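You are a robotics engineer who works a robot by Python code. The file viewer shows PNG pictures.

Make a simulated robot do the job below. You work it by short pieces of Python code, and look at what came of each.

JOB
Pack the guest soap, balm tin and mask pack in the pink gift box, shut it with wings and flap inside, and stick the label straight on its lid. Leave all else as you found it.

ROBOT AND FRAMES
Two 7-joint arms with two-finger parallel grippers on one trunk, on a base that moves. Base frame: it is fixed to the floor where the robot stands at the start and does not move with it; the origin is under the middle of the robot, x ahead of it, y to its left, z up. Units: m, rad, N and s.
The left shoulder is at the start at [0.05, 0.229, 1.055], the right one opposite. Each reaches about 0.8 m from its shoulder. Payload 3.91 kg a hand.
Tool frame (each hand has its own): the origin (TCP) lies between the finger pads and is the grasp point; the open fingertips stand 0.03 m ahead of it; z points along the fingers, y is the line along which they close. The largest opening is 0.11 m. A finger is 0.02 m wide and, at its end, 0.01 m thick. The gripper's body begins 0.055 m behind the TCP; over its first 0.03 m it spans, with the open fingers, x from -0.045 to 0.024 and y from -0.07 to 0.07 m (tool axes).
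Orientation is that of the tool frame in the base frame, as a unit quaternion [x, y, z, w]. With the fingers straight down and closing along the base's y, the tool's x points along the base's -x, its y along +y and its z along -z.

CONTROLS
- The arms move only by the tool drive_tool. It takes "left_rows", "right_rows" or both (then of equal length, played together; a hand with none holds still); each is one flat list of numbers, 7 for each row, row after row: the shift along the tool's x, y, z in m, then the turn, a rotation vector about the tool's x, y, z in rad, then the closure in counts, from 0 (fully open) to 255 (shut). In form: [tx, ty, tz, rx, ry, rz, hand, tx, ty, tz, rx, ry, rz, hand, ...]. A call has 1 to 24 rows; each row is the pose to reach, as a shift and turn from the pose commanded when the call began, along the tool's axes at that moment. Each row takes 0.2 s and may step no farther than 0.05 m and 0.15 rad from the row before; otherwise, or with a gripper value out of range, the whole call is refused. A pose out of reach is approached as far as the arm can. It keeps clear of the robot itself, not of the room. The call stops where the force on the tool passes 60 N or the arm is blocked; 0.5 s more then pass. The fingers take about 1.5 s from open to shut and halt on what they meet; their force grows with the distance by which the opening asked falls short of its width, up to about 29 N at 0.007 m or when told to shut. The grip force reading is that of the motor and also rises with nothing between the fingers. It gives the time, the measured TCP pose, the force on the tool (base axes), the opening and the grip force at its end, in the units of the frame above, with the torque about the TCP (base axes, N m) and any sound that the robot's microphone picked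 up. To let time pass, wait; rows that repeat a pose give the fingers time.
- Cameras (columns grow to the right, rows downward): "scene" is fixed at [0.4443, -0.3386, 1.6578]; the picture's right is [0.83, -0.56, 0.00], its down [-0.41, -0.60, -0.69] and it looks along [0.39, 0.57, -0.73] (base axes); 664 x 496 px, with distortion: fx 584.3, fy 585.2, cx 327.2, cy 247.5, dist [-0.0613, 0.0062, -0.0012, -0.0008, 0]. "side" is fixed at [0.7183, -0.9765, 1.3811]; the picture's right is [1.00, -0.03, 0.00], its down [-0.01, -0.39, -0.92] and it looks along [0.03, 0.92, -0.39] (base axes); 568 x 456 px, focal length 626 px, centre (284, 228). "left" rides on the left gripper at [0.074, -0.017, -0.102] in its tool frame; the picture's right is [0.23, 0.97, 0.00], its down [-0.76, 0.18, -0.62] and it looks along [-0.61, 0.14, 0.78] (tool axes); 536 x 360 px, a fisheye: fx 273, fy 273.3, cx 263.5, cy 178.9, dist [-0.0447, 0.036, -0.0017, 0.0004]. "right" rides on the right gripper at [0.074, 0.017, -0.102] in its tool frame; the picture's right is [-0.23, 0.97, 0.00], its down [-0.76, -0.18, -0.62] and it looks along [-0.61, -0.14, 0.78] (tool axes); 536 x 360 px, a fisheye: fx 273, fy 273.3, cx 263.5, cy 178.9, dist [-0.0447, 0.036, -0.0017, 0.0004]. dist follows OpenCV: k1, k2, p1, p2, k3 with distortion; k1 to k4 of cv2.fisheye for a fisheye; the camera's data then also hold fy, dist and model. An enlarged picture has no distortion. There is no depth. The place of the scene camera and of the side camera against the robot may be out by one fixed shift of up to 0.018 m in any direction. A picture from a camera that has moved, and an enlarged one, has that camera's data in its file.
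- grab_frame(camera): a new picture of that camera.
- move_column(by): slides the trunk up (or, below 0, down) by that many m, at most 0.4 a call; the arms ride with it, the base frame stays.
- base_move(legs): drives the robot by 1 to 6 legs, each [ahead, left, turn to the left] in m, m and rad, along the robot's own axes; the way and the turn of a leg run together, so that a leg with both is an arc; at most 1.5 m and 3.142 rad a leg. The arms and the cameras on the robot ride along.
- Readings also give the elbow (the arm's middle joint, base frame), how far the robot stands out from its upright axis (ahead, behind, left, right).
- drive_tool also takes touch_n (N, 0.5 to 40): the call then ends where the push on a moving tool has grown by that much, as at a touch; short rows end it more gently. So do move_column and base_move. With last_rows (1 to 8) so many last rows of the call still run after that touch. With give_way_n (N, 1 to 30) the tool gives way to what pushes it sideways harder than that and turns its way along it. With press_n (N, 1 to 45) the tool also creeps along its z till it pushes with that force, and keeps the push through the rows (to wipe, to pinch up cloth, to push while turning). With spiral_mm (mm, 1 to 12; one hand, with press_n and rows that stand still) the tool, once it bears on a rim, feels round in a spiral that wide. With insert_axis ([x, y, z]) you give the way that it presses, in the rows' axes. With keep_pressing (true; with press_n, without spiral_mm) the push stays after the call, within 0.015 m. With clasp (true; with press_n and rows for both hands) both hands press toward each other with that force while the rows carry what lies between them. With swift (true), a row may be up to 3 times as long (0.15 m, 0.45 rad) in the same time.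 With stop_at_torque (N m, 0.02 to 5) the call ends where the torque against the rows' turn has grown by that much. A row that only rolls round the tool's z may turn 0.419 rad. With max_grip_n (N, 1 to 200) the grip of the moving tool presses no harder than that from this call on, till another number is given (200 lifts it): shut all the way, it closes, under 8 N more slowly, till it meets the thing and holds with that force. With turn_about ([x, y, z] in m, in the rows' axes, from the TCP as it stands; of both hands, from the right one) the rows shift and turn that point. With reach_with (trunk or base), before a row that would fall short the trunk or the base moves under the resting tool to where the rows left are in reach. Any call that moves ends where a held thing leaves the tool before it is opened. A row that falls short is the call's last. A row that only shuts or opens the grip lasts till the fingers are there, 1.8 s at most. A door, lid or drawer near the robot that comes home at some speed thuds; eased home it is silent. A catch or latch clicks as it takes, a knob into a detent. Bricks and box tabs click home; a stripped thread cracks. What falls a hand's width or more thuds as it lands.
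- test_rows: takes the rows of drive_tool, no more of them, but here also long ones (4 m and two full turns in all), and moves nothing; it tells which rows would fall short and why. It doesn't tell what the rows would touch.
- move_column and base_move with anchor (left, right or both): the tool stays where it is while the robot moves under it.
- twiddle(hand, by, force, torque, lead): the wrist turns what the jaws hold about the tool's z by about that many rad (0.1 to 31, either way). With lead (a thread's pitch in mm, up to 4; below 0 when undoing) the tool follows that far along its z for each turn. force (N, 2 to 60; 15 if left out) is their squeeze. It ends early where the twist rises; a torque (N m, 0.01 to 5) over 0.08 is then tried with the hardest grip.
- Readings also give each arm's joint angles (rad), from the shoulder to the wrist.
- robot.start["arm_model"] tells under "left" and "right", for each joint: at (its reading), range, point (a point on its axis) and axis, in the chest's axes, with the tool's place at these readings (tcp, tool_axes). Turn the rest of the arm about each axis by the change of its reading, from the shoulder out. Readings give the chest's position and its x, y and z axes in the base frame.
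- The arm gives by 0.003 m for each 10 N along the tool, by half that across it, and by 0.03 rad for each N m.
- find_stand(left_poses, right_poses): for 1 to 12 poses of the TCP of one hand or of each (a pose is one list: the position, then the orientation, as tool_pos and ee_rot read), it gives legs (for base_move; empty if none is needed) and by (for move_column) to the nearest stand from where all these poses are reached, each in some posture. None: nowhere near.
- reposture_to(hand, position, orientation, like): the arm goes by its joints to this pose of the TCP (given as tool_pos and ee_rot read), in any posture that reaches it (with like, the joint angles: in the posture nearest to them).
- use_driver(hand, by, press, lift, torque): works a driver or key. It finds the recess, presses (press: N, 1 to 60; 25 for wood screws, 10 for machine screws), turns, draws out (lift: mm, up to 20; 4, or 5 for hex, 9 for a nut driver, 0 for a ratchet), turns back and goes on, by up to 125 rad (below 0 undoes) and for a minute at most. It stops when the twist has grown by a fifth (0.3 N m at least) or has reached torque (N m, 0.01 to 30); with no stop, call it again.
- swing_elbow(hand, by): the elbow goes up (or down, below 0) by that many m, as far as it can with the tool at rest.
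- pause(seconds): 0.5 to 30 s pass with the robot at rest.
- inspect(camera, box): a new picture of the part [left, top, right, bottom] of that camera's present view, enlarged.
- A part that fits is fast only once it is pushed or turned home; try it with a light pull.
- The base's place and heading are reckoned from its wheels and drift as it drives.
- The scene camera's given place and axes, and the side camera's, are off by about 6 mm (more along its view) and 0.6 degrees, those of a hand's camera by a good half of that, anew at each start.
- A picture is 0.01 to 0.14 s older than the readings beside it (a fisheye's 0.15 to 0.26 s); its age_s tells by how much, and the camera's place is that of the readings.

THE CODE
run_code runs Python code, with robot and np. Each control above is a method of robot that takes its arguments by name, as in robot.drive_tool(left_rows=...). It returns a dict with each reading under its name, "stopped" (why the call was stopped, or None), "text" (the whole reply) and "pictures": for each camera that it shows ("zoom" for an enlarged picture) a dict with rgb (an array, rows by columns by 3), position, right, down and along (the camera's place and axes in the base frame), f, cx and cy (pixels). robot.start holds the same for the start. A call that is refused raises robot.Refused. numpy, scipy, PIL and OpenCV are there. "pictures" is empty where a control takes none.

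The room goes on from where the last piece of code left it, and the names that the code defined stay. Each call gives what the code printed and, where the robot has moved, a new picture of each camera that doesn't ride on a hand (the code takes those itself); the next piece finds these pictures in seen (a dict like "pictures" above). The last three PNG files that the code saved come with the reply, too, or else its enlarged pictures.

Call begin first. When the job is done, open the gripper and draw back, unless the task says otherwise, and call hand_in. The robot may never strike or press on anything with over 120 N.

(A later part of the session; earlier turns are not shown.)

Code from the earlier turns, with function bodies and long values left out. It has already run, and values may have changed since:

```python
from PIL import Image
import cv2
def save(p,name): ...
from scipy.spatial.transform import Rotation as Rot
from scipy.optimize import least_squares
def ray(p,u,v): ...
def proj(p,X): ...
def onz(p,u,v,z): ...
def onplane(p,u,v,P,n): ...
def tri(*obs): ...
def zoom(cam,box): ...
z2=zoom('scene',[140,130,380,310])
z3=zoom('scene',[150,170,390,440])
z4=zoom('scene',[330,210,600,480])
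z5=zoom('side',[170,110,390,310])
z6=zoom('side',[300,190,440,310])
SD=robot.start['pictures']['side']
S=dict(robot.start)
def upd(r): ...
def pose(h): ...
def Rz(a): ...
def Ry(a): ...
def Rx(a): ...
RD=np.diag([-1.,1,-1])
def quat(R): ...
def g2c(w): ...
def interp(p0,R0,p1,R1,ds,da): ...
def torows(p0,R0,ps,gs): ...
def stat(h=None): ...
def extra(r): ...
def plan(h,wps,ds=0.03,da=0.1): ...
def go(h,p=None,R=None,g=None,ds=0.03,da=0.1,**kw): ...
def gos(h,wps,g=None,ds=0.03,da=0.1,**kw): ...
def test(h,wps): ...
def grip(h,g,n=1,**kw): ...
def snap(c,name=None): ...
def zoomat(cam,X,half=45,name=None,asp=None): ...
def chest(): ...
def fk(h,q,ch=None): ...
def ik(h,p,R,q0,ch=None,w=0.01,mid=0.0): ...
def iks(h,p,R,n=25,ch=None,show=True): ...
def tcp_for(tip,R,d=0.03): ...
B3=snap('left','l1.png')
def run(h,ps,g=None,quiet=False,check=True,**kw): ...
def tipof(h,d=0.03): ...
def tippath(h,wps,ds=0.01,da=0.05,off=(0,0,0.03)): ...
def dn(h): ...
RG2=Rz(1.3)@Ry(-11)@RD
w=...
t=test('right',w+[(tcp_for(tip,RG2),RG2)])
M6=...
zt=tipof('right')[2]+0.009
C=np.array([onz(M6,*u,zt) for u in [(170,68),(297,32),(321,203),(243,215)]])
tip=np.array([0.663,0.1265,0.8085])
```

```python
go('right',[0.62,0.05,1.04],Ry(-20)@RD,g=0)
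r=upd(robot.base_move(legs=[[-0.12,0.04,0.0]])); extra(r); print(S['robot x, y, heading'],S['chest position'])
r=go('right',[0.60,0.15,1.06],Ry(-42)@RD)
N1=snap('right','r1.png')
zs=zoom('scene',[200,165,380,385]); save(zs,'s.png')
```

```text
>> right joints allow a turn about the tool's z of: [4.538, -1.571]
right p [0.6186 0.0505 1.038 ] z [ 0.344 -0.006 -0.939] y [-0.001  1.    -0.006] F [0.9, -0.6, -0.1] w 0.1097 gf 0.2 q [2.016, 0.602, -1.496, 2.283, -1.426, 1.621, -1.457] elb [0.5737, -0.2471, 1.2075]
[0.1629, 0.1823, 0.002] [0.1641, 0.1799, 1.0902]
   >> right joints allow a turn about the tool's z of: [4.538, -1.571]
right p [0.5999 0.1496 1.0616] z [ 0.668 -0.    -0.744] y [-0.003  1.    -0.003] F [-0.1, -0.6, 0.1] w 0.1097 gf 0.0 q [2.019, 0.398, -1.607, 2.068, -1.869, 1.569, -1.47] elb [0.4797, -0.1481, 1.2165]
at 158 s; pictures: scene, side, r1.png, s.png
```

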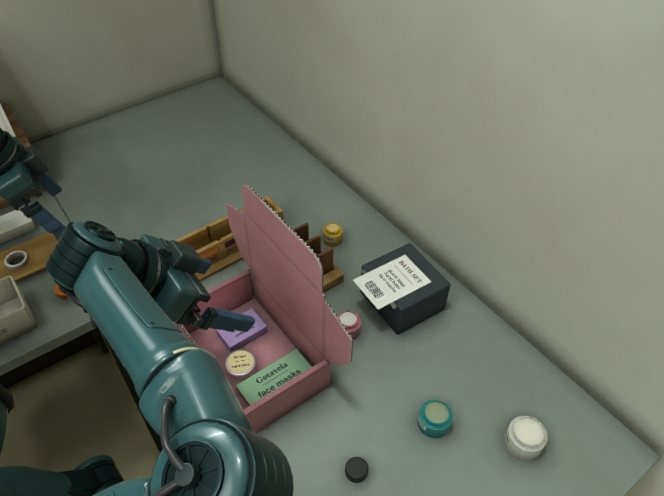

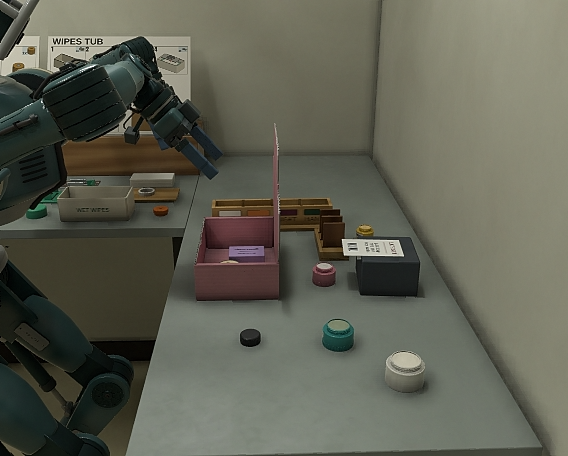

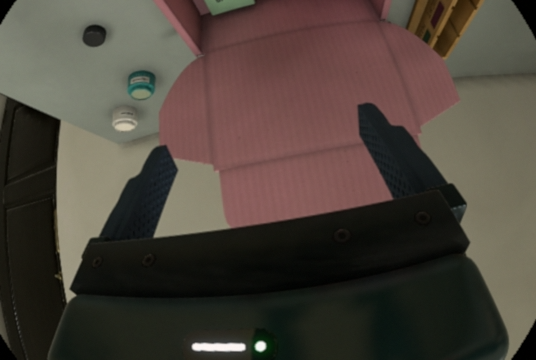

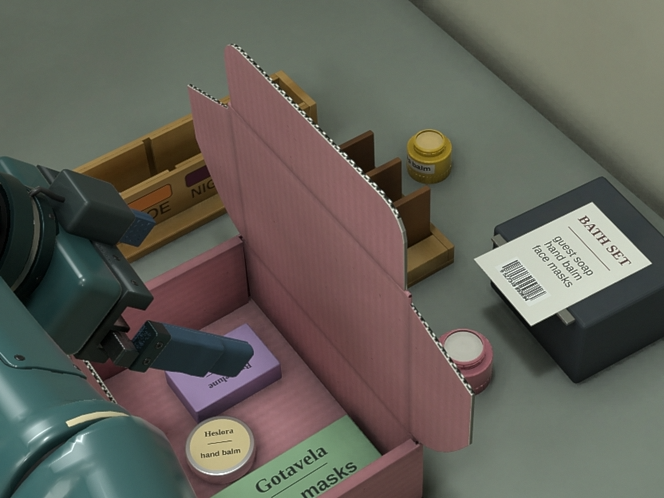

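```python
def rect(p,O,ex,ey,w,h,res=0.0005,grid=0.02):
    nx,ny=int(w/res),int(h/res)
    X,Y=np.meshgrid(np.arange(nx)*res,np.arange(ny)*res)
    P=np.array(O)+X.reshape(-1,1)*np.array(ex)+Y.reshape(-1,1)*np.array(ey)
    f=p['f']; fy=p.get('fy',f)
    if p.get('model')=='fisheye': uv=proj(p,P)
    else:
        D=P-np.array(p['position']); c=np.stack([D@p['right'],D@p['down'],D@p['along']],1); x=c[:,0]/c[:,2];y=c[:,1]/c[:,2]
        d=p.get('dist'); 
        if d is not None:
            r2=x*x+y*y;k=1+d[0]*r2+d[1]*r2*r2; x,y=x*k+2*d[2]*x*y+d[3]*(r2+2*x*x),y*k+d[2]*(r2+2*y*y)+2*d[3]*x*y
        uv=np.stack([f*x+p['cx'],fy*y+p['cy']],1)
    uv=uv.reshape(ny,nx,2).astype(np.float32)
    im=cv2.remap(np.asarray(p['rgb']).astype(np.uint8),uv[...,0],uv[...,1],cv2.INTER_CUBIC)
    im=np.clip(255*(im/255.)**0.75,0,255).astype(np.uint8).copy()
    if grid:
        g=int(round(grid/res))
        for i in range(0,nx,g):
            for j in range(0,ny,g): cv2.circle(im,(i,j),1,(255,255,0),-1)
    return im
def sv(im,n): Image.fromarray(im).save(n)
go('right',[0.61,0.06,1.10],Rz(15)@Ry(-35)@RD)
N2=snap('right','r2.png')
go('left',[0.60,0.32,1.09],Rz(-15)@Ry(-35)@RD)
N3=snap('left','l1.png')
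sv(rect(N1,[0.731,0.40,1.12],[0,-1,0],[0,0,-1],0.42,0.32),'rect.png')
```

```text
>> right joints allow a turn about the tool's z of: [5.061, -0.873]
right p [0.6111 0.0601 1.1002] z [ 0.56   0.151 -0.814] y [-0.255  0.967  0.004] F [0.9, 0.1, -0.4] w 0.1097 gf 0.1 q [2.032, 0.78, -1.508, 2.08, -1.635, 1.44, -2.058] elb [0.4215, -0.252, 1.1932]
   >> left joints allow a turn about the tool's z of: [4.014, -1.92]
left p [0.6004 0.3204 1.0888] z [ 0.556 -0.149 -0.818] y [ 0.255  0.967 -0.003] F [0.1, 0.3, -0.3] w 0.1098 gf 0.1 q [1.721, 0.813, -1.176, 2.15, 1.393, -1.642, 1.047] elb [0.4347, 0.624, 1.1344]
at 162 s; pictures: scene, side, r2.png, l1.png, rect.png
```

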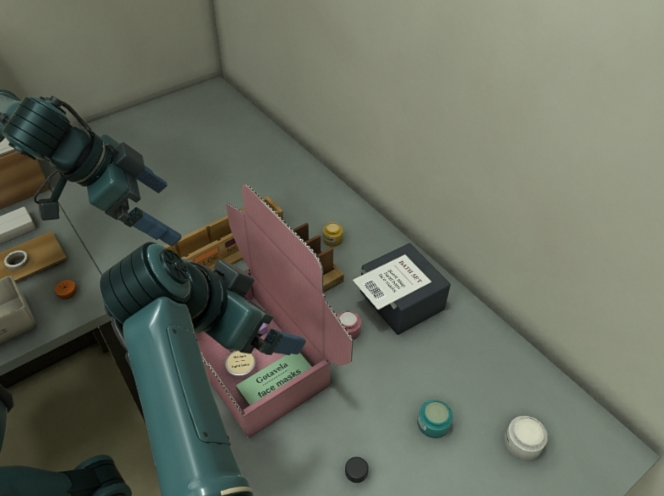

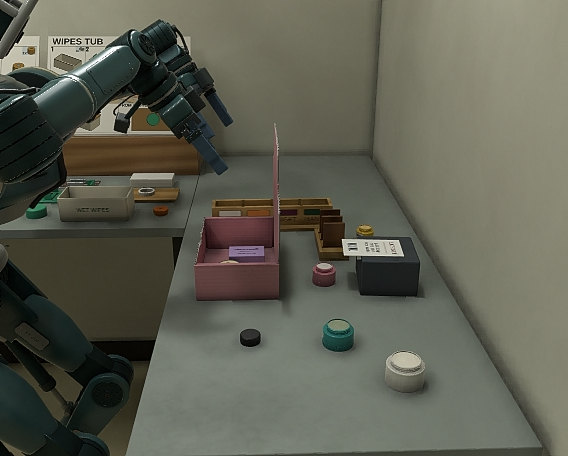

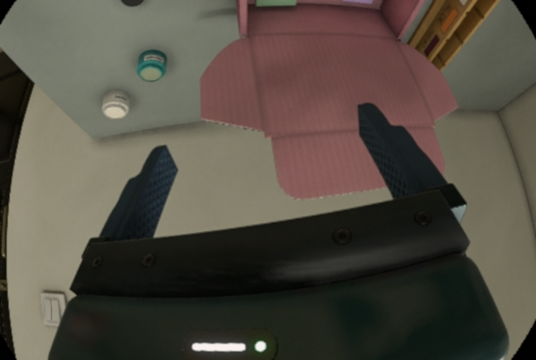

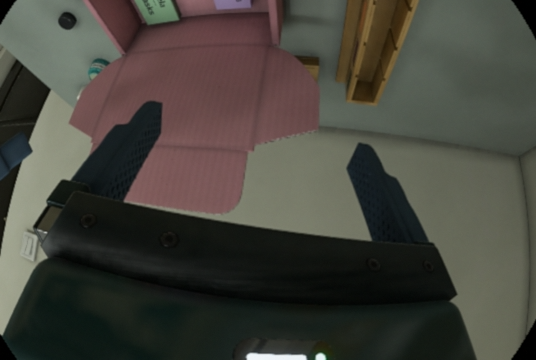

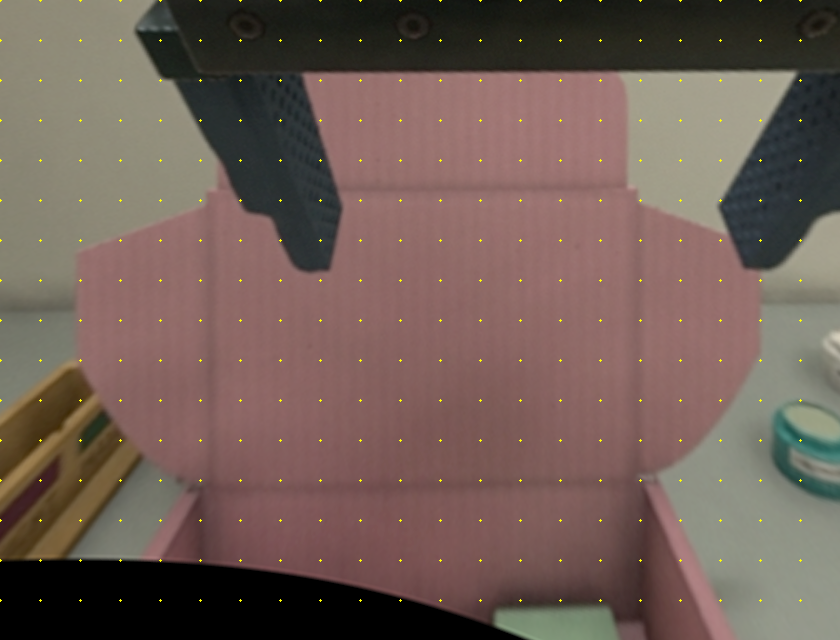

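```python
print('Rwing tip',tri((N2,201,119),(N3,69,123)))
print('Lwing tip',tri((N2,457,108),(N3,318,129),(N1,461,99)))
print('R root',tri((N2,265,132),(N1,213,164),(N3,91,137)))
print('L root',tri((N2,434,122),(N1,421,126),(N3,255,145)))
print('hinge R',tri((N2,249,38),(N1,204,55),(N3,125,55)))
print('hinge L',tri((N3,268,46),(N1,381,21)))
print('teal',tri((N2,152,72),(N1,141,89)),'white',tri((N2,116,110),(N1,125,124)),'blk',tri((N1,94,37),(N3,66,21)))
sv(np.vstack([rect(N2,[0.731,0.40,1.12],[0,-1,0],[0,0,-1],0.42,0.26),rect(N3,[0.731,0.40,1.12],[0,-1,0],[0,0,-1],0.42,0.26)]),'rect.png')
Zs1=zoom('scene',[160,170,400,440]); save(Zs1,'s1.png')
Zd1=zoom('side',[180,110,400,360]); save(Zd1,'s2.png')
```

```text
Rwing tip (array([0.7316, 0.0177, 0.9984]), array([0.0008, 0.0008]))
Lwing tip (array([0.7255, 0.3567, 0.9962]), array([0.0027, 0.0014, 0.0025]))
R root (array([0.7285, 0.0807, 1.0208]), array([0.001 , 0.0021, 0.0013]))
L root (array([0.7257, 0.295 , 1.0198]), array([0.001 , 0.0013, 0.0005]))
hinge R (array([0.7276, 0.0803, 0.8862]), array([0.0017, 0.0025, 0.0015]))
hinge L (array([0.7157, 0.2921, 0.8908]), array([0.0001, 0.0001]))
teal (array([ 0.8378, -0.0786,  0.8251]), array([0.0012, 0.0012])) white (array([ 0.9237, -0.181 ,  0.8337]), array([0.001, 0.001])) blk (array([ 0.673 , -0.0521,  0.8317]), array([0.0001, 0.0001]))
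at 162 s; pictures: rect.png, s1.png, s2.png
```

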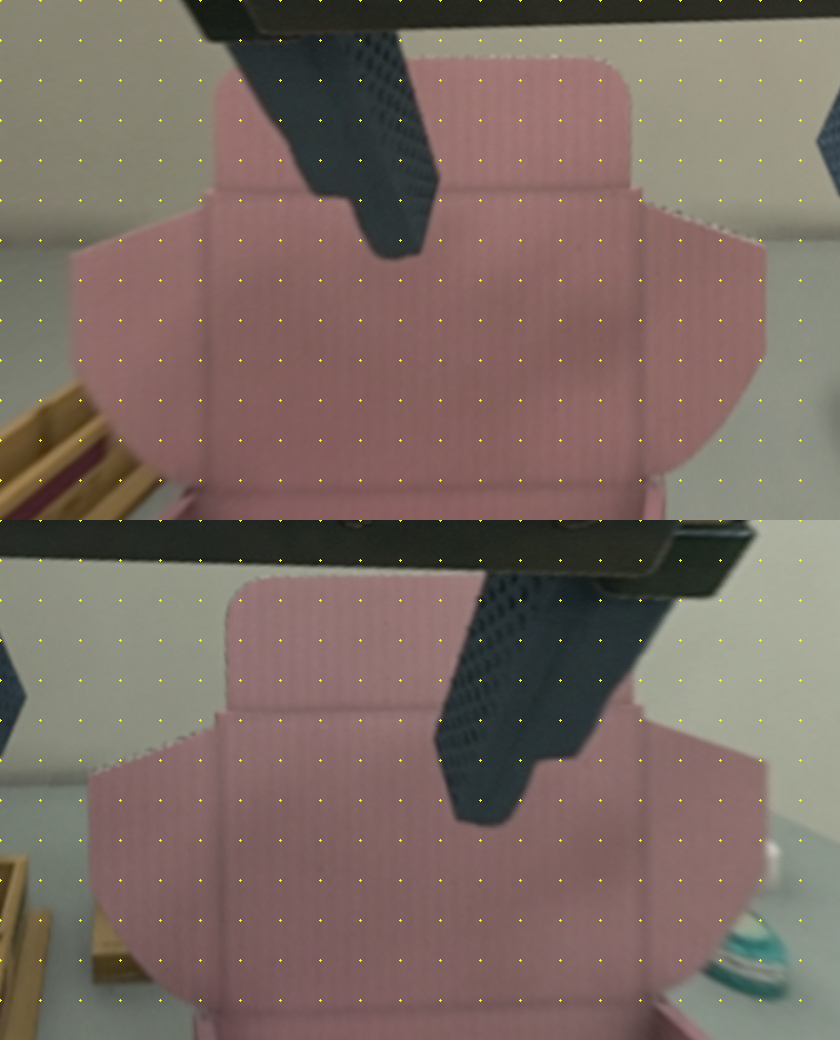

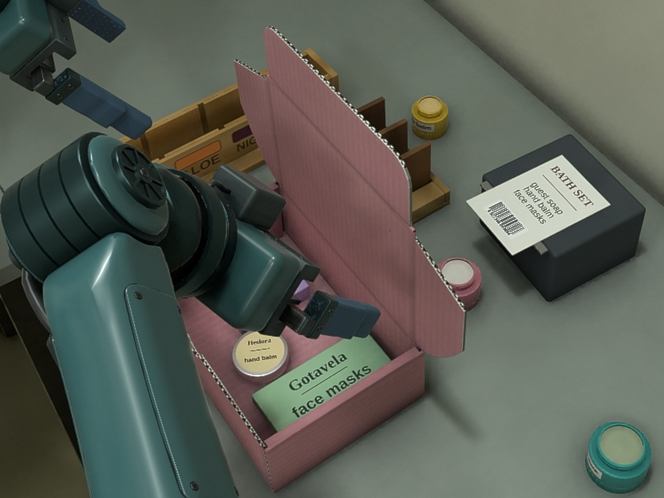

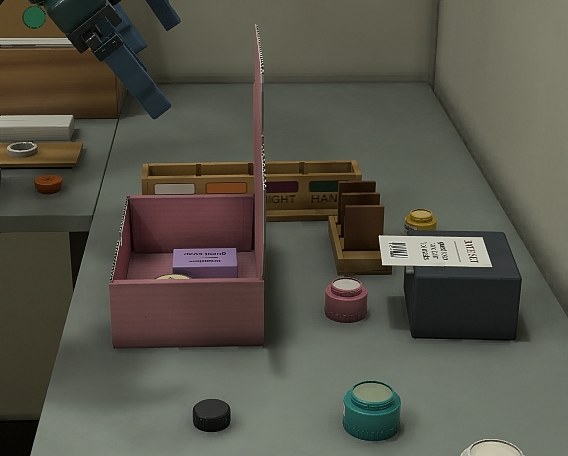

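```python
CAL={'scene':np.zeros(6),'side':np.zeros(6)}
def cal(p,c):
    x=CAL[c] if isinstance(c,str) else c
    R=Rot.from_rotvec(x[3:]).as_matrix(); q=dict(p)
    q['position']=np.array(p['position'])+x[:3]
    for k in('right','down','along'): q[k]=R@np.array(p[k])
    return q
# name: prior, sigma, observations
PTS={
 'Rtip':([0.732,0.018,0.998],.003,[('scene',Zs1,465,310)]),
 'Ltip':([0.725,0.357,0.996],.003,[('scene',Zs1,235,58)]),
 'Rroot':([0.730,0.081,1.026],.003,[('scene',Zs1,414,226)]),
 'FRt':([0.577,0.069,0.879],.003,[('scene',z3,283,447),('side',z5,90,352)]),
 'FRb':([0.577,0.069,0.800],.003,[('scene',z3,292,487),('side',z5,94,433)]),
 'BRt':([0.732,0.072,0.879],.003,[('scene',z3,441,350),('side',z5,281,350)]),
 'BRb':([0.732,0.072,0.800],.003,[('scene',z3,441,396),('side',z5,282,430)]),
 'FLt':([0.571,0.303,0.879],.003,[('scene',z3,151,257),('side',z5,111,244)]),
 'tin':([0.852,0.697,0.814],.003,[('scene',z2,207,84),('side',z5,368,172)]),
 'soap1':([0.775,0.627,0.816],.003,[('scene',z2,160,160),('side',z5,307,187)]),
 'soap2':([0.702,0.613,0.816],.003,[('scene',z2,83,205),('side',z5,246,191)]),
 'm1':([1.049,-0.044,0.814],.003,[('scene',z4,417,233),('side',SD,461,325)]),
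 'm2':([0.991,-0.049,0.814],.003,[('scene',z4,378,265),('side',SD,430,326)]),
 'm3':([1.000,-0.168,0.814],.003,[('scene',z4,486,353),('side',SD,453,368)]),
 'm4':([1.059,-0.164,0.814],.003,[('scene',z4,524,317),('side',SD,489,365)]),
 'flapTL':([0.727,0.28,1.09],.01,[('scene',z3,287,27),('side',z5,273,30)]),
}
def calib():
    names=list(PTS)
    def f(x):
        c={'scene':x[:6],'side':x[6:12]}; r=list(x[:3]/.015)+list(x[3:6]/.012)+list(x[6:9]/.015)+list(x[9:12]/.012)
        for i,n in enumerate(names):
            X=x[12+3*i:15+3*i]; pr,sg,obs=PTS[n]
            r+=list((X-pr)/sg)
            for cam,p,u,v in obs:
                r+=list((proj(cal(p,c[cam]),X)[0]-[u,v])/p['f']/0.0012)
        return np.array(r)
    s=least_squares(f,np.r_[np.zeros(12),np.concatenate([PTS[n][0] for n in names])])
    CAL['scene']=s.x[:6];CAL['side']=s.x[6:12]
    print('cost',s.cost,np.round(s.x[:12],4))
    for i,n in enumerate(names): print(n,np.round(s.x[12+3*i:15+3*i],4),np.round(s.x[12+3*i:15+3*i]-PTS[n][0],4))
calib()
def zc(cam,box,name=None):
    z=zoom(cam,box)
    if name: save(z,name)
    return cal(z,cam)
print('label',[tri((cal(z4,'scene'),*a_),(cal(z6,'side'),*b_)) for a_,b_ in [((123,126),(177,187)),((168,180),(185,248)),((266,128),(414,252)),((220,80),(394,191))]])
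```

```text
cost 10.579107458699454 [-0.0026  0.0064 -0.0033  0.0015 -0.0065 -0.0143 -0.0045  0.0043  0.0083
 -0.0029 -0.0068  0.005 ]
Rtip [0.7323 0.0175 0.9979] [ 0.0003 -0.0005 -0.0001]
Ltip [0.7254 0.359  0.9982] [0.0004 0.002  0.0022]
Rroot [0.7324 0.0834 1.0287] [0.0024 0.0024 0.0027]
FRt [0.5781 0.0683 0.8771] [ 0.0011 -0.0007 -0.0019]
FRb [0.5788 0.0706 0.801 ] [0.0018 0.0016 0.001 ]
BRt [0.7322 0.07   0.8769] [ 0.0002 -0.002  -0.0021]
BRb [0.7329 0.0702 0.8013] [ 0.0009 -0.0018  0.0013]
FLt [0.5726 0.3018 0.8769] [ 0.0016 -0.0012 -0.0021]
tin [0.8508 0.6975 0.8132] [-0.0012  0.0005 -0.0008]
soap1 [0.7731 0.6277 0.8171] [-0.0019  0.0007  0.0011]
soap2 [0.7005 0.6136 0.8171] [-0.0015  0.0006  0.0011]
m1 [ 1.0472 -0.0455  0.8133] [-0.0018 -0.0015 -0.0007]
m2 [ 0.9908 -0.0495  0.8135] [-0.0002 -0.0005 -0.0005]
m3 [ 1.0001 -0.1682  0.813 ] [ 0.0001 -0.0002 -0.001 ]
m4 [ 1.0571 -0.164   0.8139] [-0.0019 -0.     -0.0001]
flapTL [0.7272 0.2821 1.0889] [ 0.0002  0.0021 -0.0011]
label [(array([0.8623, 0.1824, 0.8755]), array([0.0003, 0.0003])), (array([0.8576, 0.1061, 0.8756]), array([0.0002, 0.0002])), (array([0.973 , 0.1003, 0.8764]), array([0.001, 0.001])), (array([0.9771, 0.1737, 0.8772]), array([0.0011, 0.0011]))]
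at 162 s; pictures: none, as the robot has not moved
```

```python
H=np.array([0.7295,0.188,0.877]); BY=1.3
def bx(u,v,w): return H+Rz(BY)@np.array([u,v,w])
def wingpose(sg,al,d=0.032,s=0.088,pitch=50,back=0.0):
    # sg=-1 right wing, +1 left wing; al fold angle
    w=Rz(sg*al)@np.array([0,sg,0.])
    tip=bx(*(np.array([0,sg*0.107,s])+d*w))
    R=Rz(BY-sg*(90-al))@Ry(-pitch)@RD
    return tip-R[:,2]*(0.03+back),R
for h,sg in(('right',-1),('left',1)):
    wp=[wingpose(sg,40,back=0.12),wingpose(sg,0,back=0.08)]+[wingpose(sg,a_) for a_ in range(0,131,10)]
    test(h,wp)
    q=np.array(S[h+'_joint angles'])
    for p_,R_ in wp[:3]+wp[5::3]+wp[-1:]:
        q,e,pts=ik(h,p_,R_,q,w=0.02,mid=0.01); print(np.round(p_,3),np.round(q,2),'%.4f'%e,np.round(pts[3],2),np.round(pts[5],2))
```

```text
right hand would fall short: row 1, 2, 3, 4, 5, 6, 7 (row 1: joint 7 at its end (1 is at the shoulder); short by 0.019 m and 0.122 rad; another posture of the arm reaches the last pose; with reach_with the robot looks for a place from which the rows are in reach)
[ 0.64  -0.034  1.061] [ 1.35  1.19 -0.99  2.1  -1.57  1.08 -2.99] 0.0383 [ 0.34 -0.33  1.08] [ 0.53 -0.12  1.19]
[ 0.735 -0.035  1.036] [ 2.01  0.54 -2.56  0.89 -2.85 -1.45 -1.79] 0.0554 [ 0.47 -0.2   1.19] [ 0.76 -0.2   1.13]
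[0.733 0.026 0.984] [ 2.02  0.5  -2.56  1.14 -2.85 -1.14 -1.84] 0.0377 [ 0.47 -0.19  1.2 ] [ 0.74 -0.13  1.08]
[0.706 0.033 0.984] [ 2.22  0.72 -2.56  1.75 -2.85 -0.34 -1.63] 0.0410 [ 0.42 -0.25  1.23] [ 0.63 -0.1   1.08]
[0.685 0.052 0.984] [ 2.39  0.62 -2.56  2.06 -2.3   0.34 -1.69] 0.0001 [ 0.4  -0.22  1.27] [ 0.56 -0.02  1.11]
[0.677 0.08  0.984] [ 2.31  0.38 -2.35  2.09 -2.19  0.94 -1.19] 0.0000 [ 0.44 -0.15  1.28] [0.53 0.08 1.11]
[0.684 0.107 0.984] [ 2.2   0.1  -2.22  1.8  -1.83  1.35 -0.97] 0.0000 [ 0.47 -0.06  1.27] [0.56 0.18 1.11]
[0.689 0.115 0.984] [ 2.14  0.03 -2.18  1.65 -1.75  1.48 -0.93] 0.0000 [ 0.48 -0.04  1.25] [0.58 0.21 1.11]
every row is in reach
[0.63  0.405 1.061] [ 1.4   1.28 -1.06  2.06  1.75 -1.03 -0.07] 0.0001 [0.32 0.7  1.08] [0.53 0.51 1.18]
[0.724 0.411 1.036] [ 1.38  0.78 -0.98  1.16  2.07 -1.58 -1.11] 0.0001 [0.44 0.62 1.06] [0.72 0.56 1.16]
[0.726 0.35  0.984] [ 1.28  0.72 -1.02  1.26  2.02 -1.41 -1.07] 0.0000 [0.45 0.6  1.03] [0.72 0.5  1.11]
[0.699 0.342 0.984] [ 1.18  0.94 -1.01  1.79  1.64 -1.01 -0.31] 0.0001 [0.4  0.65 1.03] [0.62 0.47 1.11]
[0.679 0.321 0.984] [ 1.1   0.87 -0.96  2.1   0.93 -1.19  0.62] 0.0001 [0.41 0.64 1.01] [0.55 0.39 1.11]
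[0.672 0.294 0.984] [ 1.18  0.58 -1.09  2.11  0.53 -1.72  1.2 ] 0.0000 [0.47 0.56 1.  ] [0.53 0.29 1.11]
[0.68  0.266 0.984] [ 1.51  0.32 -1.46  1.82  0.69 -2.    1.81] 0.0001 [0.51 0.49 1.08] [0.56 0.19 1.11]
[0.686 0.259 0.984] [ 1.64  0.22 -1.61  1.67  0.87 -2.    2.  ] 0.0000 [0.52 0.46 1.11] [0.58 0.16 1.11]
at 162 s; pictures: scene, side
```

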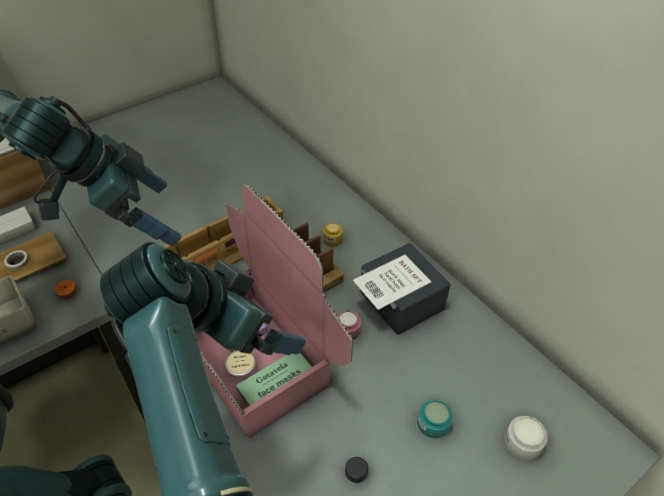

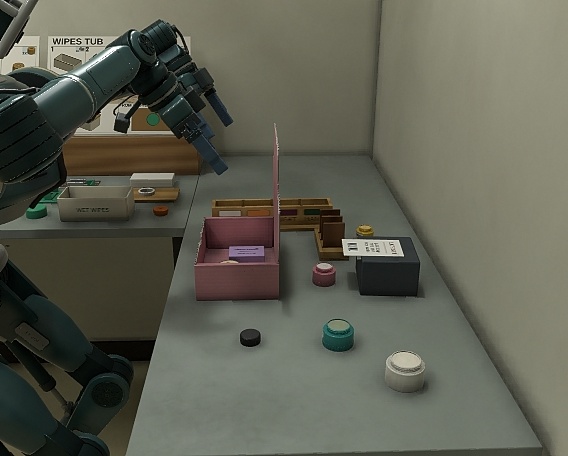

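```python
go('right',[0.52,-0.17,1.10],Rz(10)@Ry(-45)@RD)
r=gos('left',[wingpose(1,40,back=0.14),wingpose(1,0,back=0.09)],g=g2c(0.04))
W0=snap('left','l1.png')
r=gos('left',[wingpose(1,0,back=0.045)],ds=0.01)
W1=snap('left','l2.png')
Zd=zc('side',[220,90,340,230],'s2.png')
```

```text
>> right joints allow a turn about the tool's z of: [5.585, -0.349]
right p [ 0.5198 -0.1713  1.1017] z [ 0.696  0.122 -0.708] y [-0.174  0.985 -0.001] F [-0.2, -0.1, -0.6] w 0.1097 gf 0.0 q [2.037, 1.71, -1.349, 2.354, -1.504, 1.407, -2.63] elb [0.1936, -0.359, 1.0797]
   >> left joints allow a turn about the tool's z of: [1.92, -4.363]
left p [0.7241 0.419  1.0421] z [ 0.013 -0.763 -0.646] y [ 1.     0.017 -0.   ] F [0.0, -0.2, 0.1] w 0.0401 gf 0.0 q [1.438, 0.794, -1.044, 1.129, 2.114, -1.592, -1.134] elb [0.4419, 0.6179, 1.0674]
   >> left joints allow a turn about the tool's z of: [1.92, -4.363]
left p [0.7242 0.3824 1.0136] z [ 0.022 -0.767 -0.641] y [ 1.     0.031 -0.004] F [0.1, -0.6, 0.3] w 0.0401 gf 0.0 q [1.37, 0.77, -1.047, 1.21, 2.086, -1.485, -1.091] elb [0.4474, 0.6153, 1.0569]
at 169 s; pictures: scene, side, l1.png, l2.png, s2.png
```

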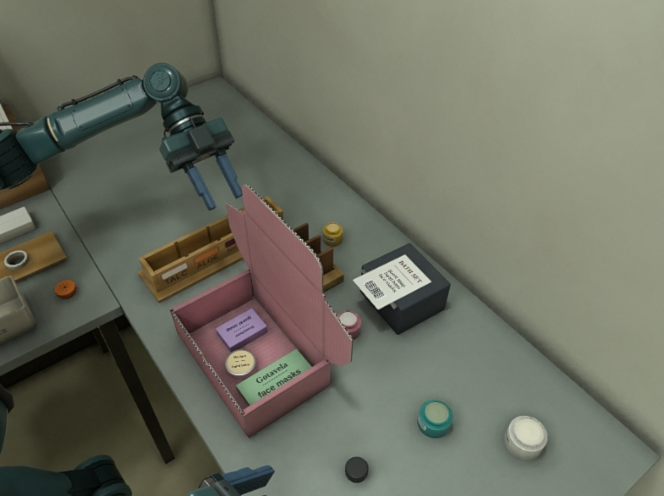

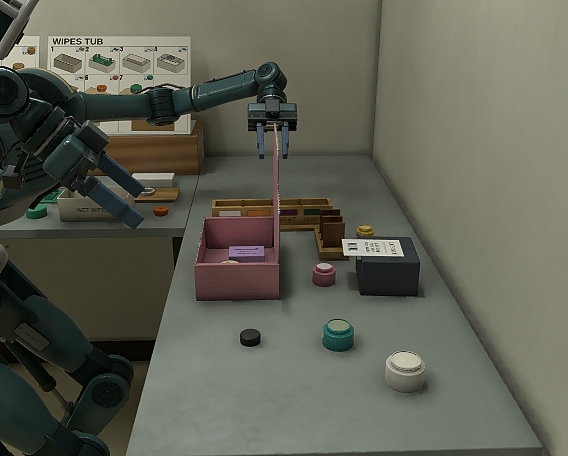

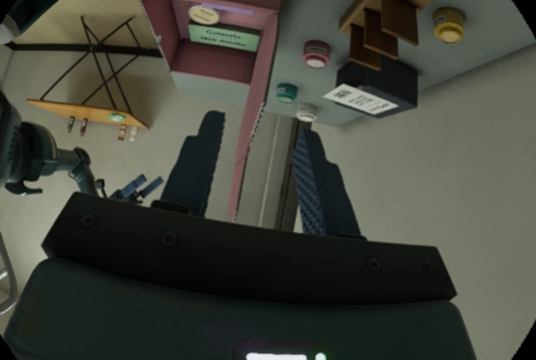

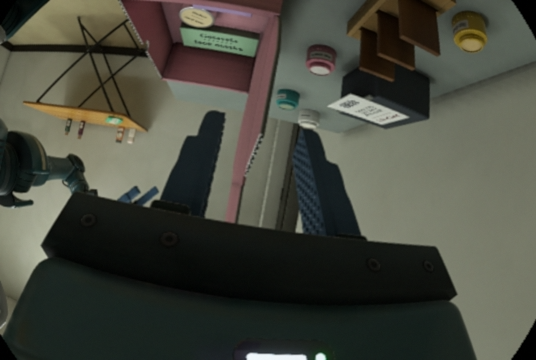

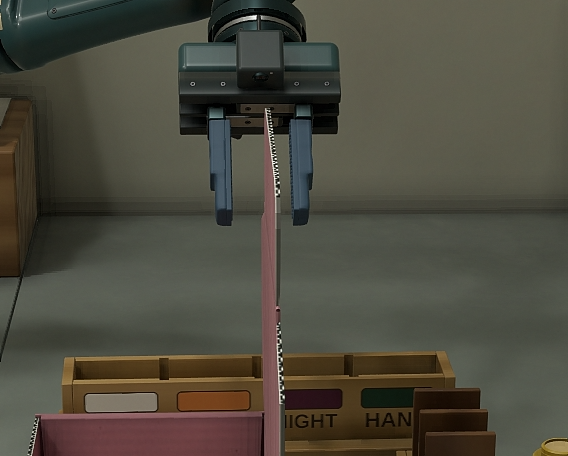

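```python
H=H+[0.0008,0,0]
r=gos('left',[wingpose(1,0)],ds=0.008)
grip('left',g2c(0.0065),2,max_grip_n=8)
W2=snap('left','l1.png')
r=run('left',[wingpose(1,a_) for a_ in range(0,51,5)])
print(S['left_moment'])
W3=snap('left','l2.png')
Zs=zc('scene',[150,150,390,440],'s2.png')
```

```text
>> left joints allow a turn about the tool's z of: [1.92, -4.363]
left p [0.7263 0.3509 0.9864] z [ 0.017 -0.763 -0.646] y [1.    0.021 0.001] F [-0.4, 0.2, 0.3] w 0.0401 gf 0.0 q [1.318, 0.723, -1.061, 1.246, 2.042, -1.407, -1.079] elb [0.4507, 0.6019, 1.0393]
   >> left joints allow a turn about the tool's z of: [1.92, -4.363]
left p [0.7266 0.3514 0.9862] z [ 0.021 -0.765 -0.644] y [1.    0.022 0.007] F [0.3, 0.1, 0.6] w 0.0066 gf 0.1 q [1.333, 0.733, -1.091, 1.248, 2.065, -1.391, -1.091] elb [0.4517, 0.6043, 1.0451]
   >> left joints allow a turn about the tool's z of: [3.491, -3.665]
left p [0.6854 0.3292 0.9848] z [ 0.592 -0.486 -0.643] y [ 0.633  0.774 -0.002] F [-1.3, -0.1, 1.0] w 0.0075 gf 2.5 q [1.353, 0.991, -1.25, 2.009, 1.225, -0.918, 0.386] elb [0.3947, 0.6575, 1.0557]
[-0.02, 0.07, -0.13]
at 176 s; pictures: scene, side, l1.png, l2.png, s2.png
```

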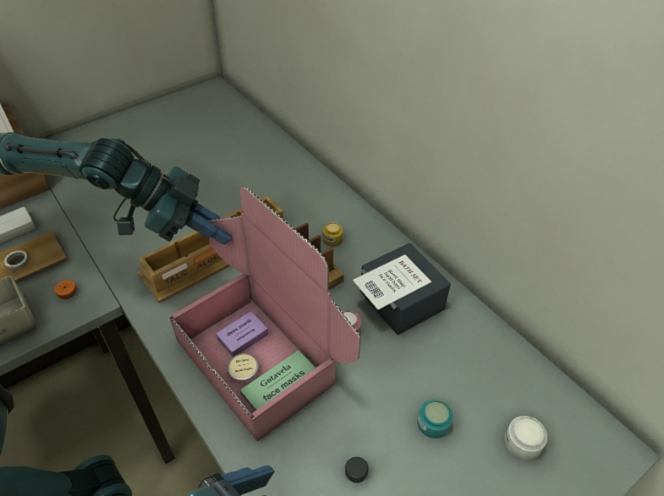

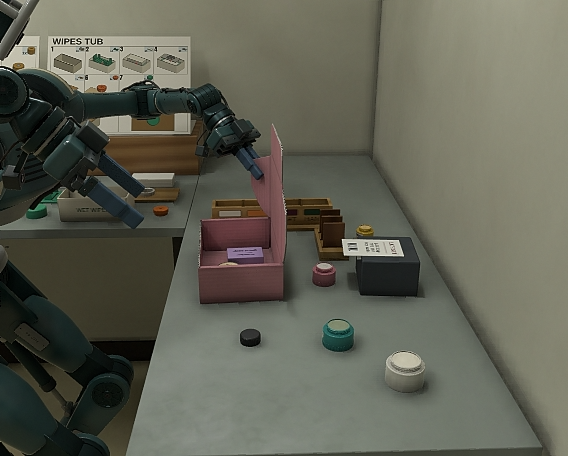

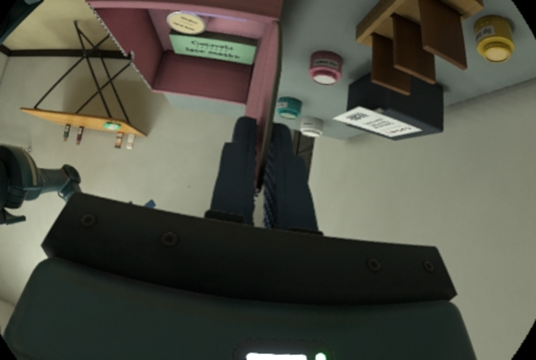

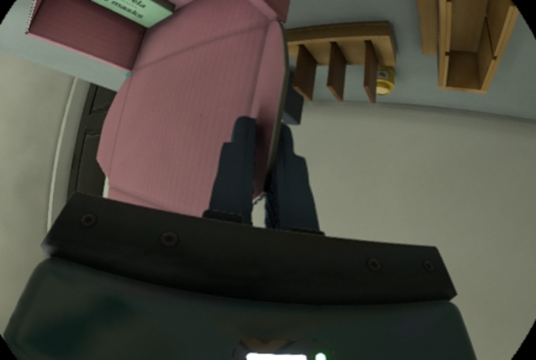

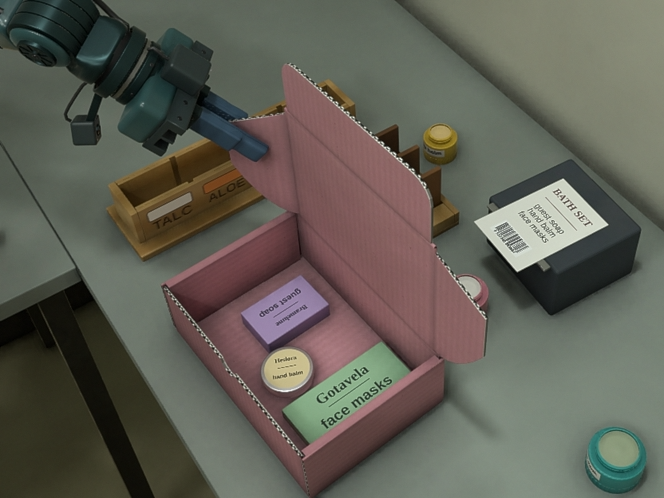

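```python
r=upd(robot.pause(seconds=1)); print(S['left_ft_force'],S['left_moment'])
grip('left',g2c(0.08),2)
r=upd(robot.pause(seconds=1)); print(S['left_ft_force'],S['left_moment'])
W4=snap('left','l2.png')
Zs=zc('scene',[150,150,390,440],'s1.png')
Zd=zc('side',[180,110,340,310],'s2.png')
```

```text
[-0.5, 1.6, 2.3] [-0.02, 0.02, -0.12]
   >> left joints allow a turn about the tool's z of: [3.491, -3.665]
left p [0.6859 0.3288 0.9846] z [ 0.594 -0.483 -0.644] y [ 0.627  0.779 -0.006] F [0.4, 0.2, -0.2] w 0.0793 gf 0.0 q [1.353, 0.99, -1.248, 2.009, 1.218, -0.922, 0.398] elb [0.3961, 0.6582, 1.0548]
[0.5, -1.0, -0.5] [0.01, -0.02, 0.0]
at 180 s; pictures: scene, side, l2.png, s1.png, s2.png
```

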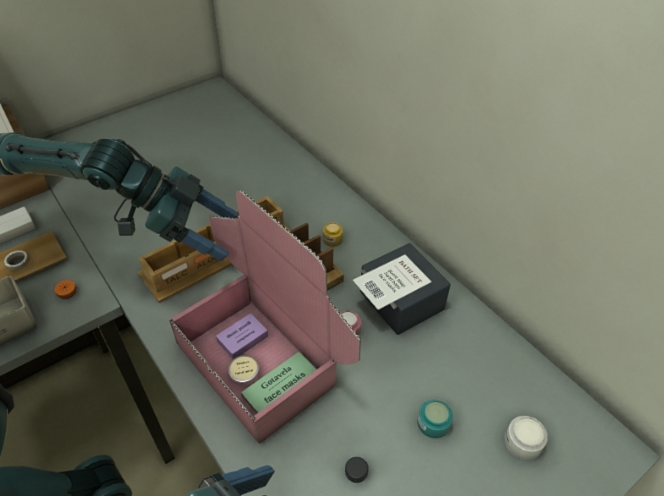

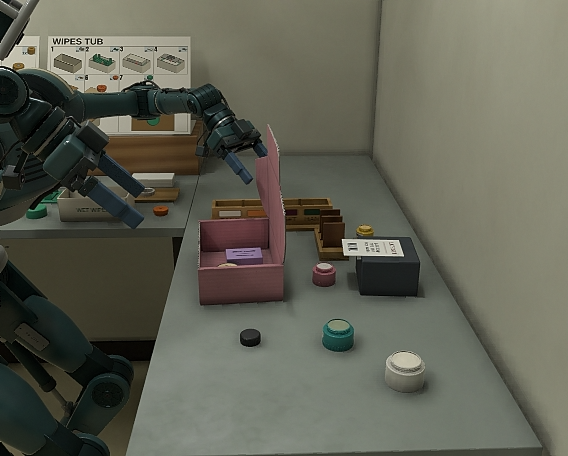

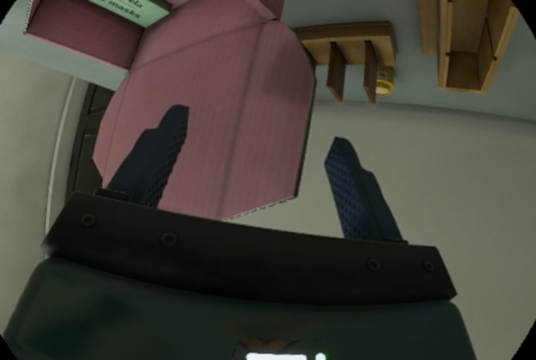

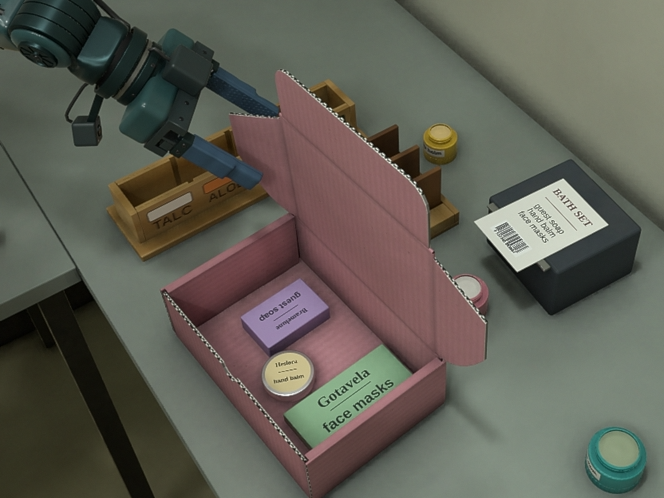

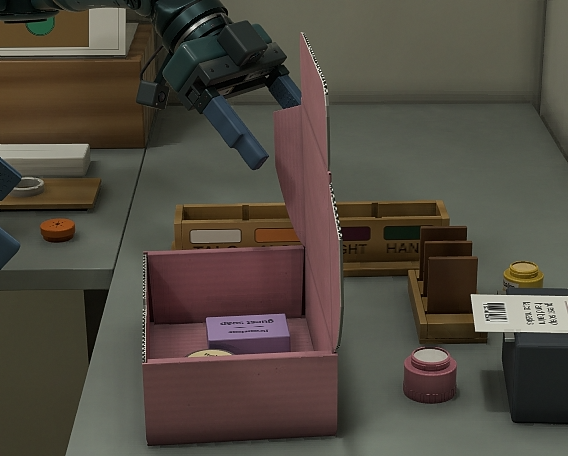

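```python
BOX=dict(x=0.730,y=0.187,yaw=1.3,phi=0.,aL=0.,aR=0.,be=0.)
ZH=0.877; LL=0.149; VW=0.107
def Bw(B,P): return np.array([B['x'],B['y'],ZH])+np.array(P,float)@Rz(B['yaw']).T
def lidR(B): return Ry(-B['phi'])   # local: s along +z, inner normal -x
def lidP(B,n,v,s): return Bw(B,lidR(B)@np.array([-n,v,s]))
def wingP(B,sg,d,s,n=0):
    a_=np.radians(B['aL'] if sg>0 else B['aR'])
    return lidP(B,d*np.sin(a_)+n*np.cos(a_),sg*(VW+d*np.cos(a_)-n*np.sin(a_)),s)
def flapP(B,v,d,n=0):
    b_=np.radians(B['be']); return lidP(B,d*np.sin(b_)+n*np.cos(b_),v,LL+d*np.cos(b_)-n*np.sin(b_))
KEY={'FRt':lambda B:Bw(B,[-0.154,-0.117,0]),'FLt':lambda B:Bw(B,[-0.154,0.117,0]),'BRt':lambda B:Bw(B,[0,-0.117,0]),'BLt':lambda B:Bw(B,[0,0.117,0]),
 'FRb':lambda B:Bw(B,[-0.154,-0.117,-0.076]),'BRb':lambda B:Bw(B,[0,-0.117,-0.076]),'FLb':lambda B:Bw(B,[-0.154,0.117,-0.076]),
 'Ltip':lambda B:wingP(B,1,0.063,0.120),'Rtip':lambda B:wingP(B,-1,0.063,0.120),
 'Lroot':lambda B:lidP(B,0,VW,LL),'Rroot':lambda B:lidP(B,0,-VW,LL),
 'fL':lambda B:flapP(B,0.093,0.063),'fR':lambda B:flapP(B,-0.093,0.063)}
def fitbox(obs,free,B0=None):
    B0=dict(B0 or BOX); sc=np.array([0.001 if k in 'xy' else 1. for k in free])
    def mk(x):
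        B=dict(B0); B.update({k:float(B0[k]+a_*s_) for k,a_,s_ in zip(free,x,sc)}); return B
    def f(x):
        B=mk(x); return np.concatenate([(proj(p,KEY[k](B))[0]-[u,v])/p['f']*np.linalg.norm(KEY[k](B)-p['position'])*1000 for p,k,u,v in obs]+[x*0.01])
    s=least_squares(f,np.zeros(len(free))); B=mk(s.x)
    print({k:round(v,4) for k,v in B.items()},'res mm',np.round(s.fun[:2*len(obs)].reshape(-1,2),1).tolist())
    return B
WO=[(0,0.004),(0.02,0.011),(0.04,0.03),(0.063,0.065),(0.063,0.120),(0,0.142)]
def wire(B):
    L=[[KEY[k](B) for k in('FRt','FLt','BLt','BRt','FRt','FRb','BRb','BRt')],[KEY[k](B) for k in('FRb','FLb','FLt')]]
    L.append([lidP(B,0,v,s) for v,s in[(-VW,0),(-VW,LL),(VW,LL),(VW,0)]])
    for sg in(1,-1): L.append([wingP(B,sg,d,s) for d,s in WO])
    L.append([flapP(B,v,d) for v,d in[(-.103,0),(-.103,.048),(-.099,.059),(-.088,.064),(.088,.064),(.099,.059),(.103,.048),(.103,0)]])
    return L
def overlay(p,B=None,name=None,pts=None):
    im=np.asarray(p['rgb']).astype(np.uint8).copy()
    for l in wire(B or BOX):
        for a_,b_ in zip(l[:-1],l[1:]):
            uv=proj(p,np.linspace(a_,b_,8))
            if np.abs(uv).max()<5000: cv2.polylines(im,[np.round(uv*16).astype(np.int32)],False,(0,255,255),1,cv2.LINE_AA,4)
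    for X in (pts or []):
        cv2.circle(im,tuple(int(round(x)) for x in proj(p,X)[0]),3,(255,255,0),1)
    if name: sv(im,name)
    return im
BOX=fitbox([(Zs,'FRt',306,455),(Zs,'FLt',161,292),(Zs,'BRt',445,361),(Zs,'BRb',445,403),(Zs,'Ltip',230,114),(Zs,'Rtip',486,318),(Zs,'Rroot',432,248),(Zs,'fL',279,70),
 (Zd,'FRt',143,362),(Zd,'FRb',147,444),(Zd,'BRb',337,435),(Zd,'FLt',143,253),(Zd,'Ltip',275,111),(Zd,'fL',303,33),(W4,'Ltip',297,197)],['x','y','yaw','phi','aL','aR','be'])
overlay(Zs,name='s1.png');overlay(Zd,name='s2.png');overlay(W4,name='l2.png');
```

```text
{'x': 0.7281, 'y': 0.1831, 'yaw': 6.0759, 'phi': 1.7092, 'aL': 18.4644, 'aR': -1.3139, 'be': -0.9759} res mm [[0.3, 5.2], [1.0, -1.2], [-1.8, -2.9], [-3.0, -1.9], [0.2, -1.3], [1.1, 1.3], [0.9, 2.9], [1.0, -0.5], [1.5, -0.6], [1.8, 0.4], [-0.9, -1.3], [0.4, -2.0], [-0.1, -1.0], [-1.1, -0.5], [-2.0, 2.8]]
at 180 s; pictures: s1.png, s2.png, l2.png
```

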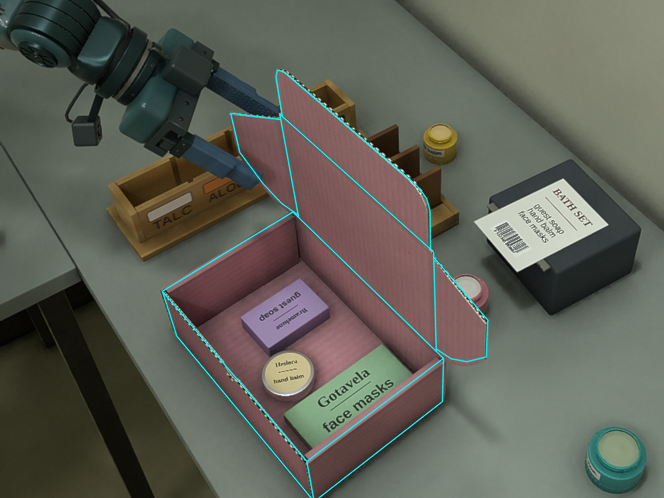

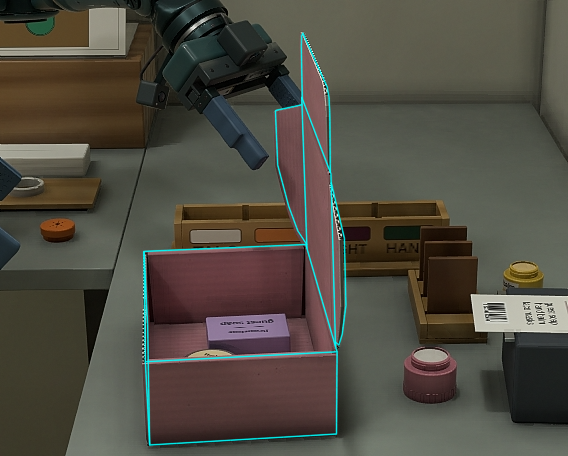

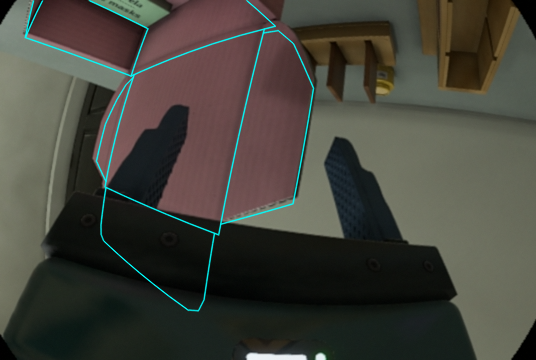

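```python
qa=np.array([1.75,1.35,-1.5,2.0,-1.5,0.5,-2.5]); pa,Ra,pts=fk('right',qa); print(pa,Ra[:,2],pts[3],pts[5])
r=go('right',pa,Ra)
q=np.array(S['right_joint angles']); qb=q.copy(); qb[4]+=np.pi; qb[5]*=-1; qb[6]+=np.pi
for s in np.linspace(0,1,5):
    f_=fk('right',q+(qb-q)*s); print(np.round(f_[0],3))
p_,R_=pose('right')
r=upd(robot.reposture_to(hand='right',position=[float(x) for x in p_],orientation=quat(R_),like=[float(x) for x in qb])); extra(r); stat('right')
```

```text
[ 0.68832391 -0.073824    1.11501109] [ 0.77213972  0.56621478 -0.28844915] [ 0.29912808 -0.34722944  1.10568158] [ 0.54160629 -0.18137794  1.16983952]
   >> right joints allow a turn about the tool's z of: [5.585, -0.349]
right p [ 0.6863 -0.0754  1.1151] z [ 0.774  0.565 -0.285] y [-0.372  0.77   0.518] F [-0.4, 0.6, 0.3] w 0.1097 gf 0.0 q [1.772, 1.361, -1.541, 2.009, -1.494, 0.476, -2.51] elb [0.2955, -0.3462, 1.1112]
[ 0.688 -0.074  1.115]
[ 0.671 -0.043  1.171]
[ 0.688 -0.067  1.205]
[ 0.709 -0.093  1.174]
[ 0.688 -0.074  1.115]
right p [ 0.6857 -0.0753  1.1155] z [ 0.774  0.566 -0.283] y [-0.373  0.769  0.519] F [0.5, -0.1, 0.1] w 0.1097 gf 0.2 q [1.698, 1.363, -1.457, 2.012, 1.63, -0.49, 0.641] elb [0.2949, -0.3486, 1.1057]
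at 186 s; pictures: scene, side
```

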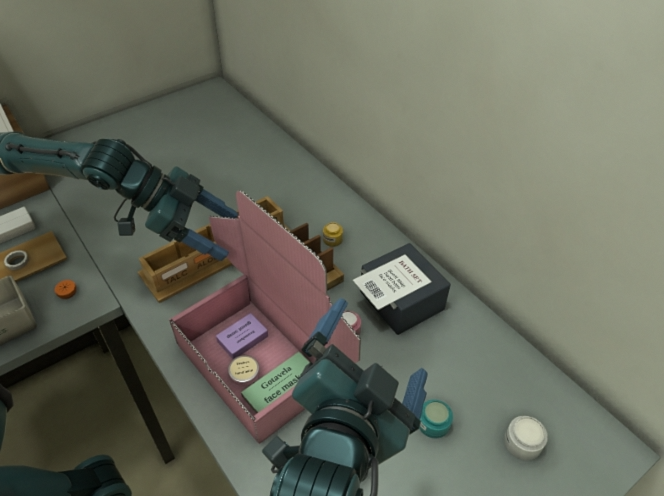

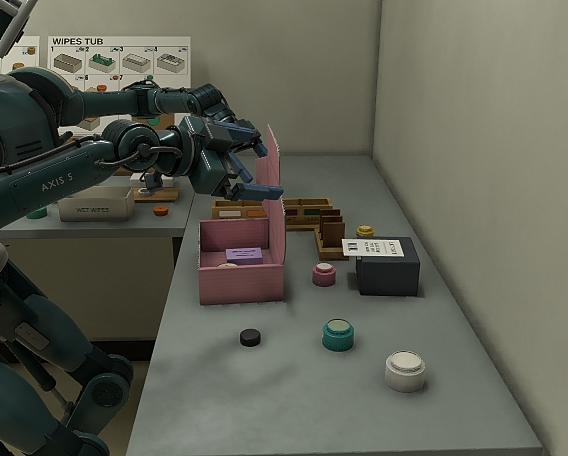

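```python
def wallpose(B,sg,u=-0.07,z=0.853,pitch=42,back=0.):
    tip=Bw(B,[u,sg*0.113,z-ZH]); R=Rz(B['yaw'])@Ry(-pitch)@RD
    return tip-R[:,2]*(0.03+back),R
r=gos('right',[([0.60,-0.03,1.04],Rz(10)@Ry(-50)@RD),wallpose(BOX,-1,back=0.06)],g=g2c(0.036))
G1=snap('right'); overlay(G1,name='r1.png');
```

```text
>> right joints allow a turn about the tool's z of: [2.793, -5.061]
right p [0.6112 0.0576 0.9175] z [ 0.664  0.071 -0.744] y [-0.107  0.994 -0.   ] F [0.3, 0.2, 0.2] w 0.0423 gf 0.0 q [1.658, 0.771, -1.773, 2.29, 0.782, -1.356, 1.552] elb [0.4479, -0.2514, 1.1041]
at 189 s; pictures: scene, side, r1.png
```

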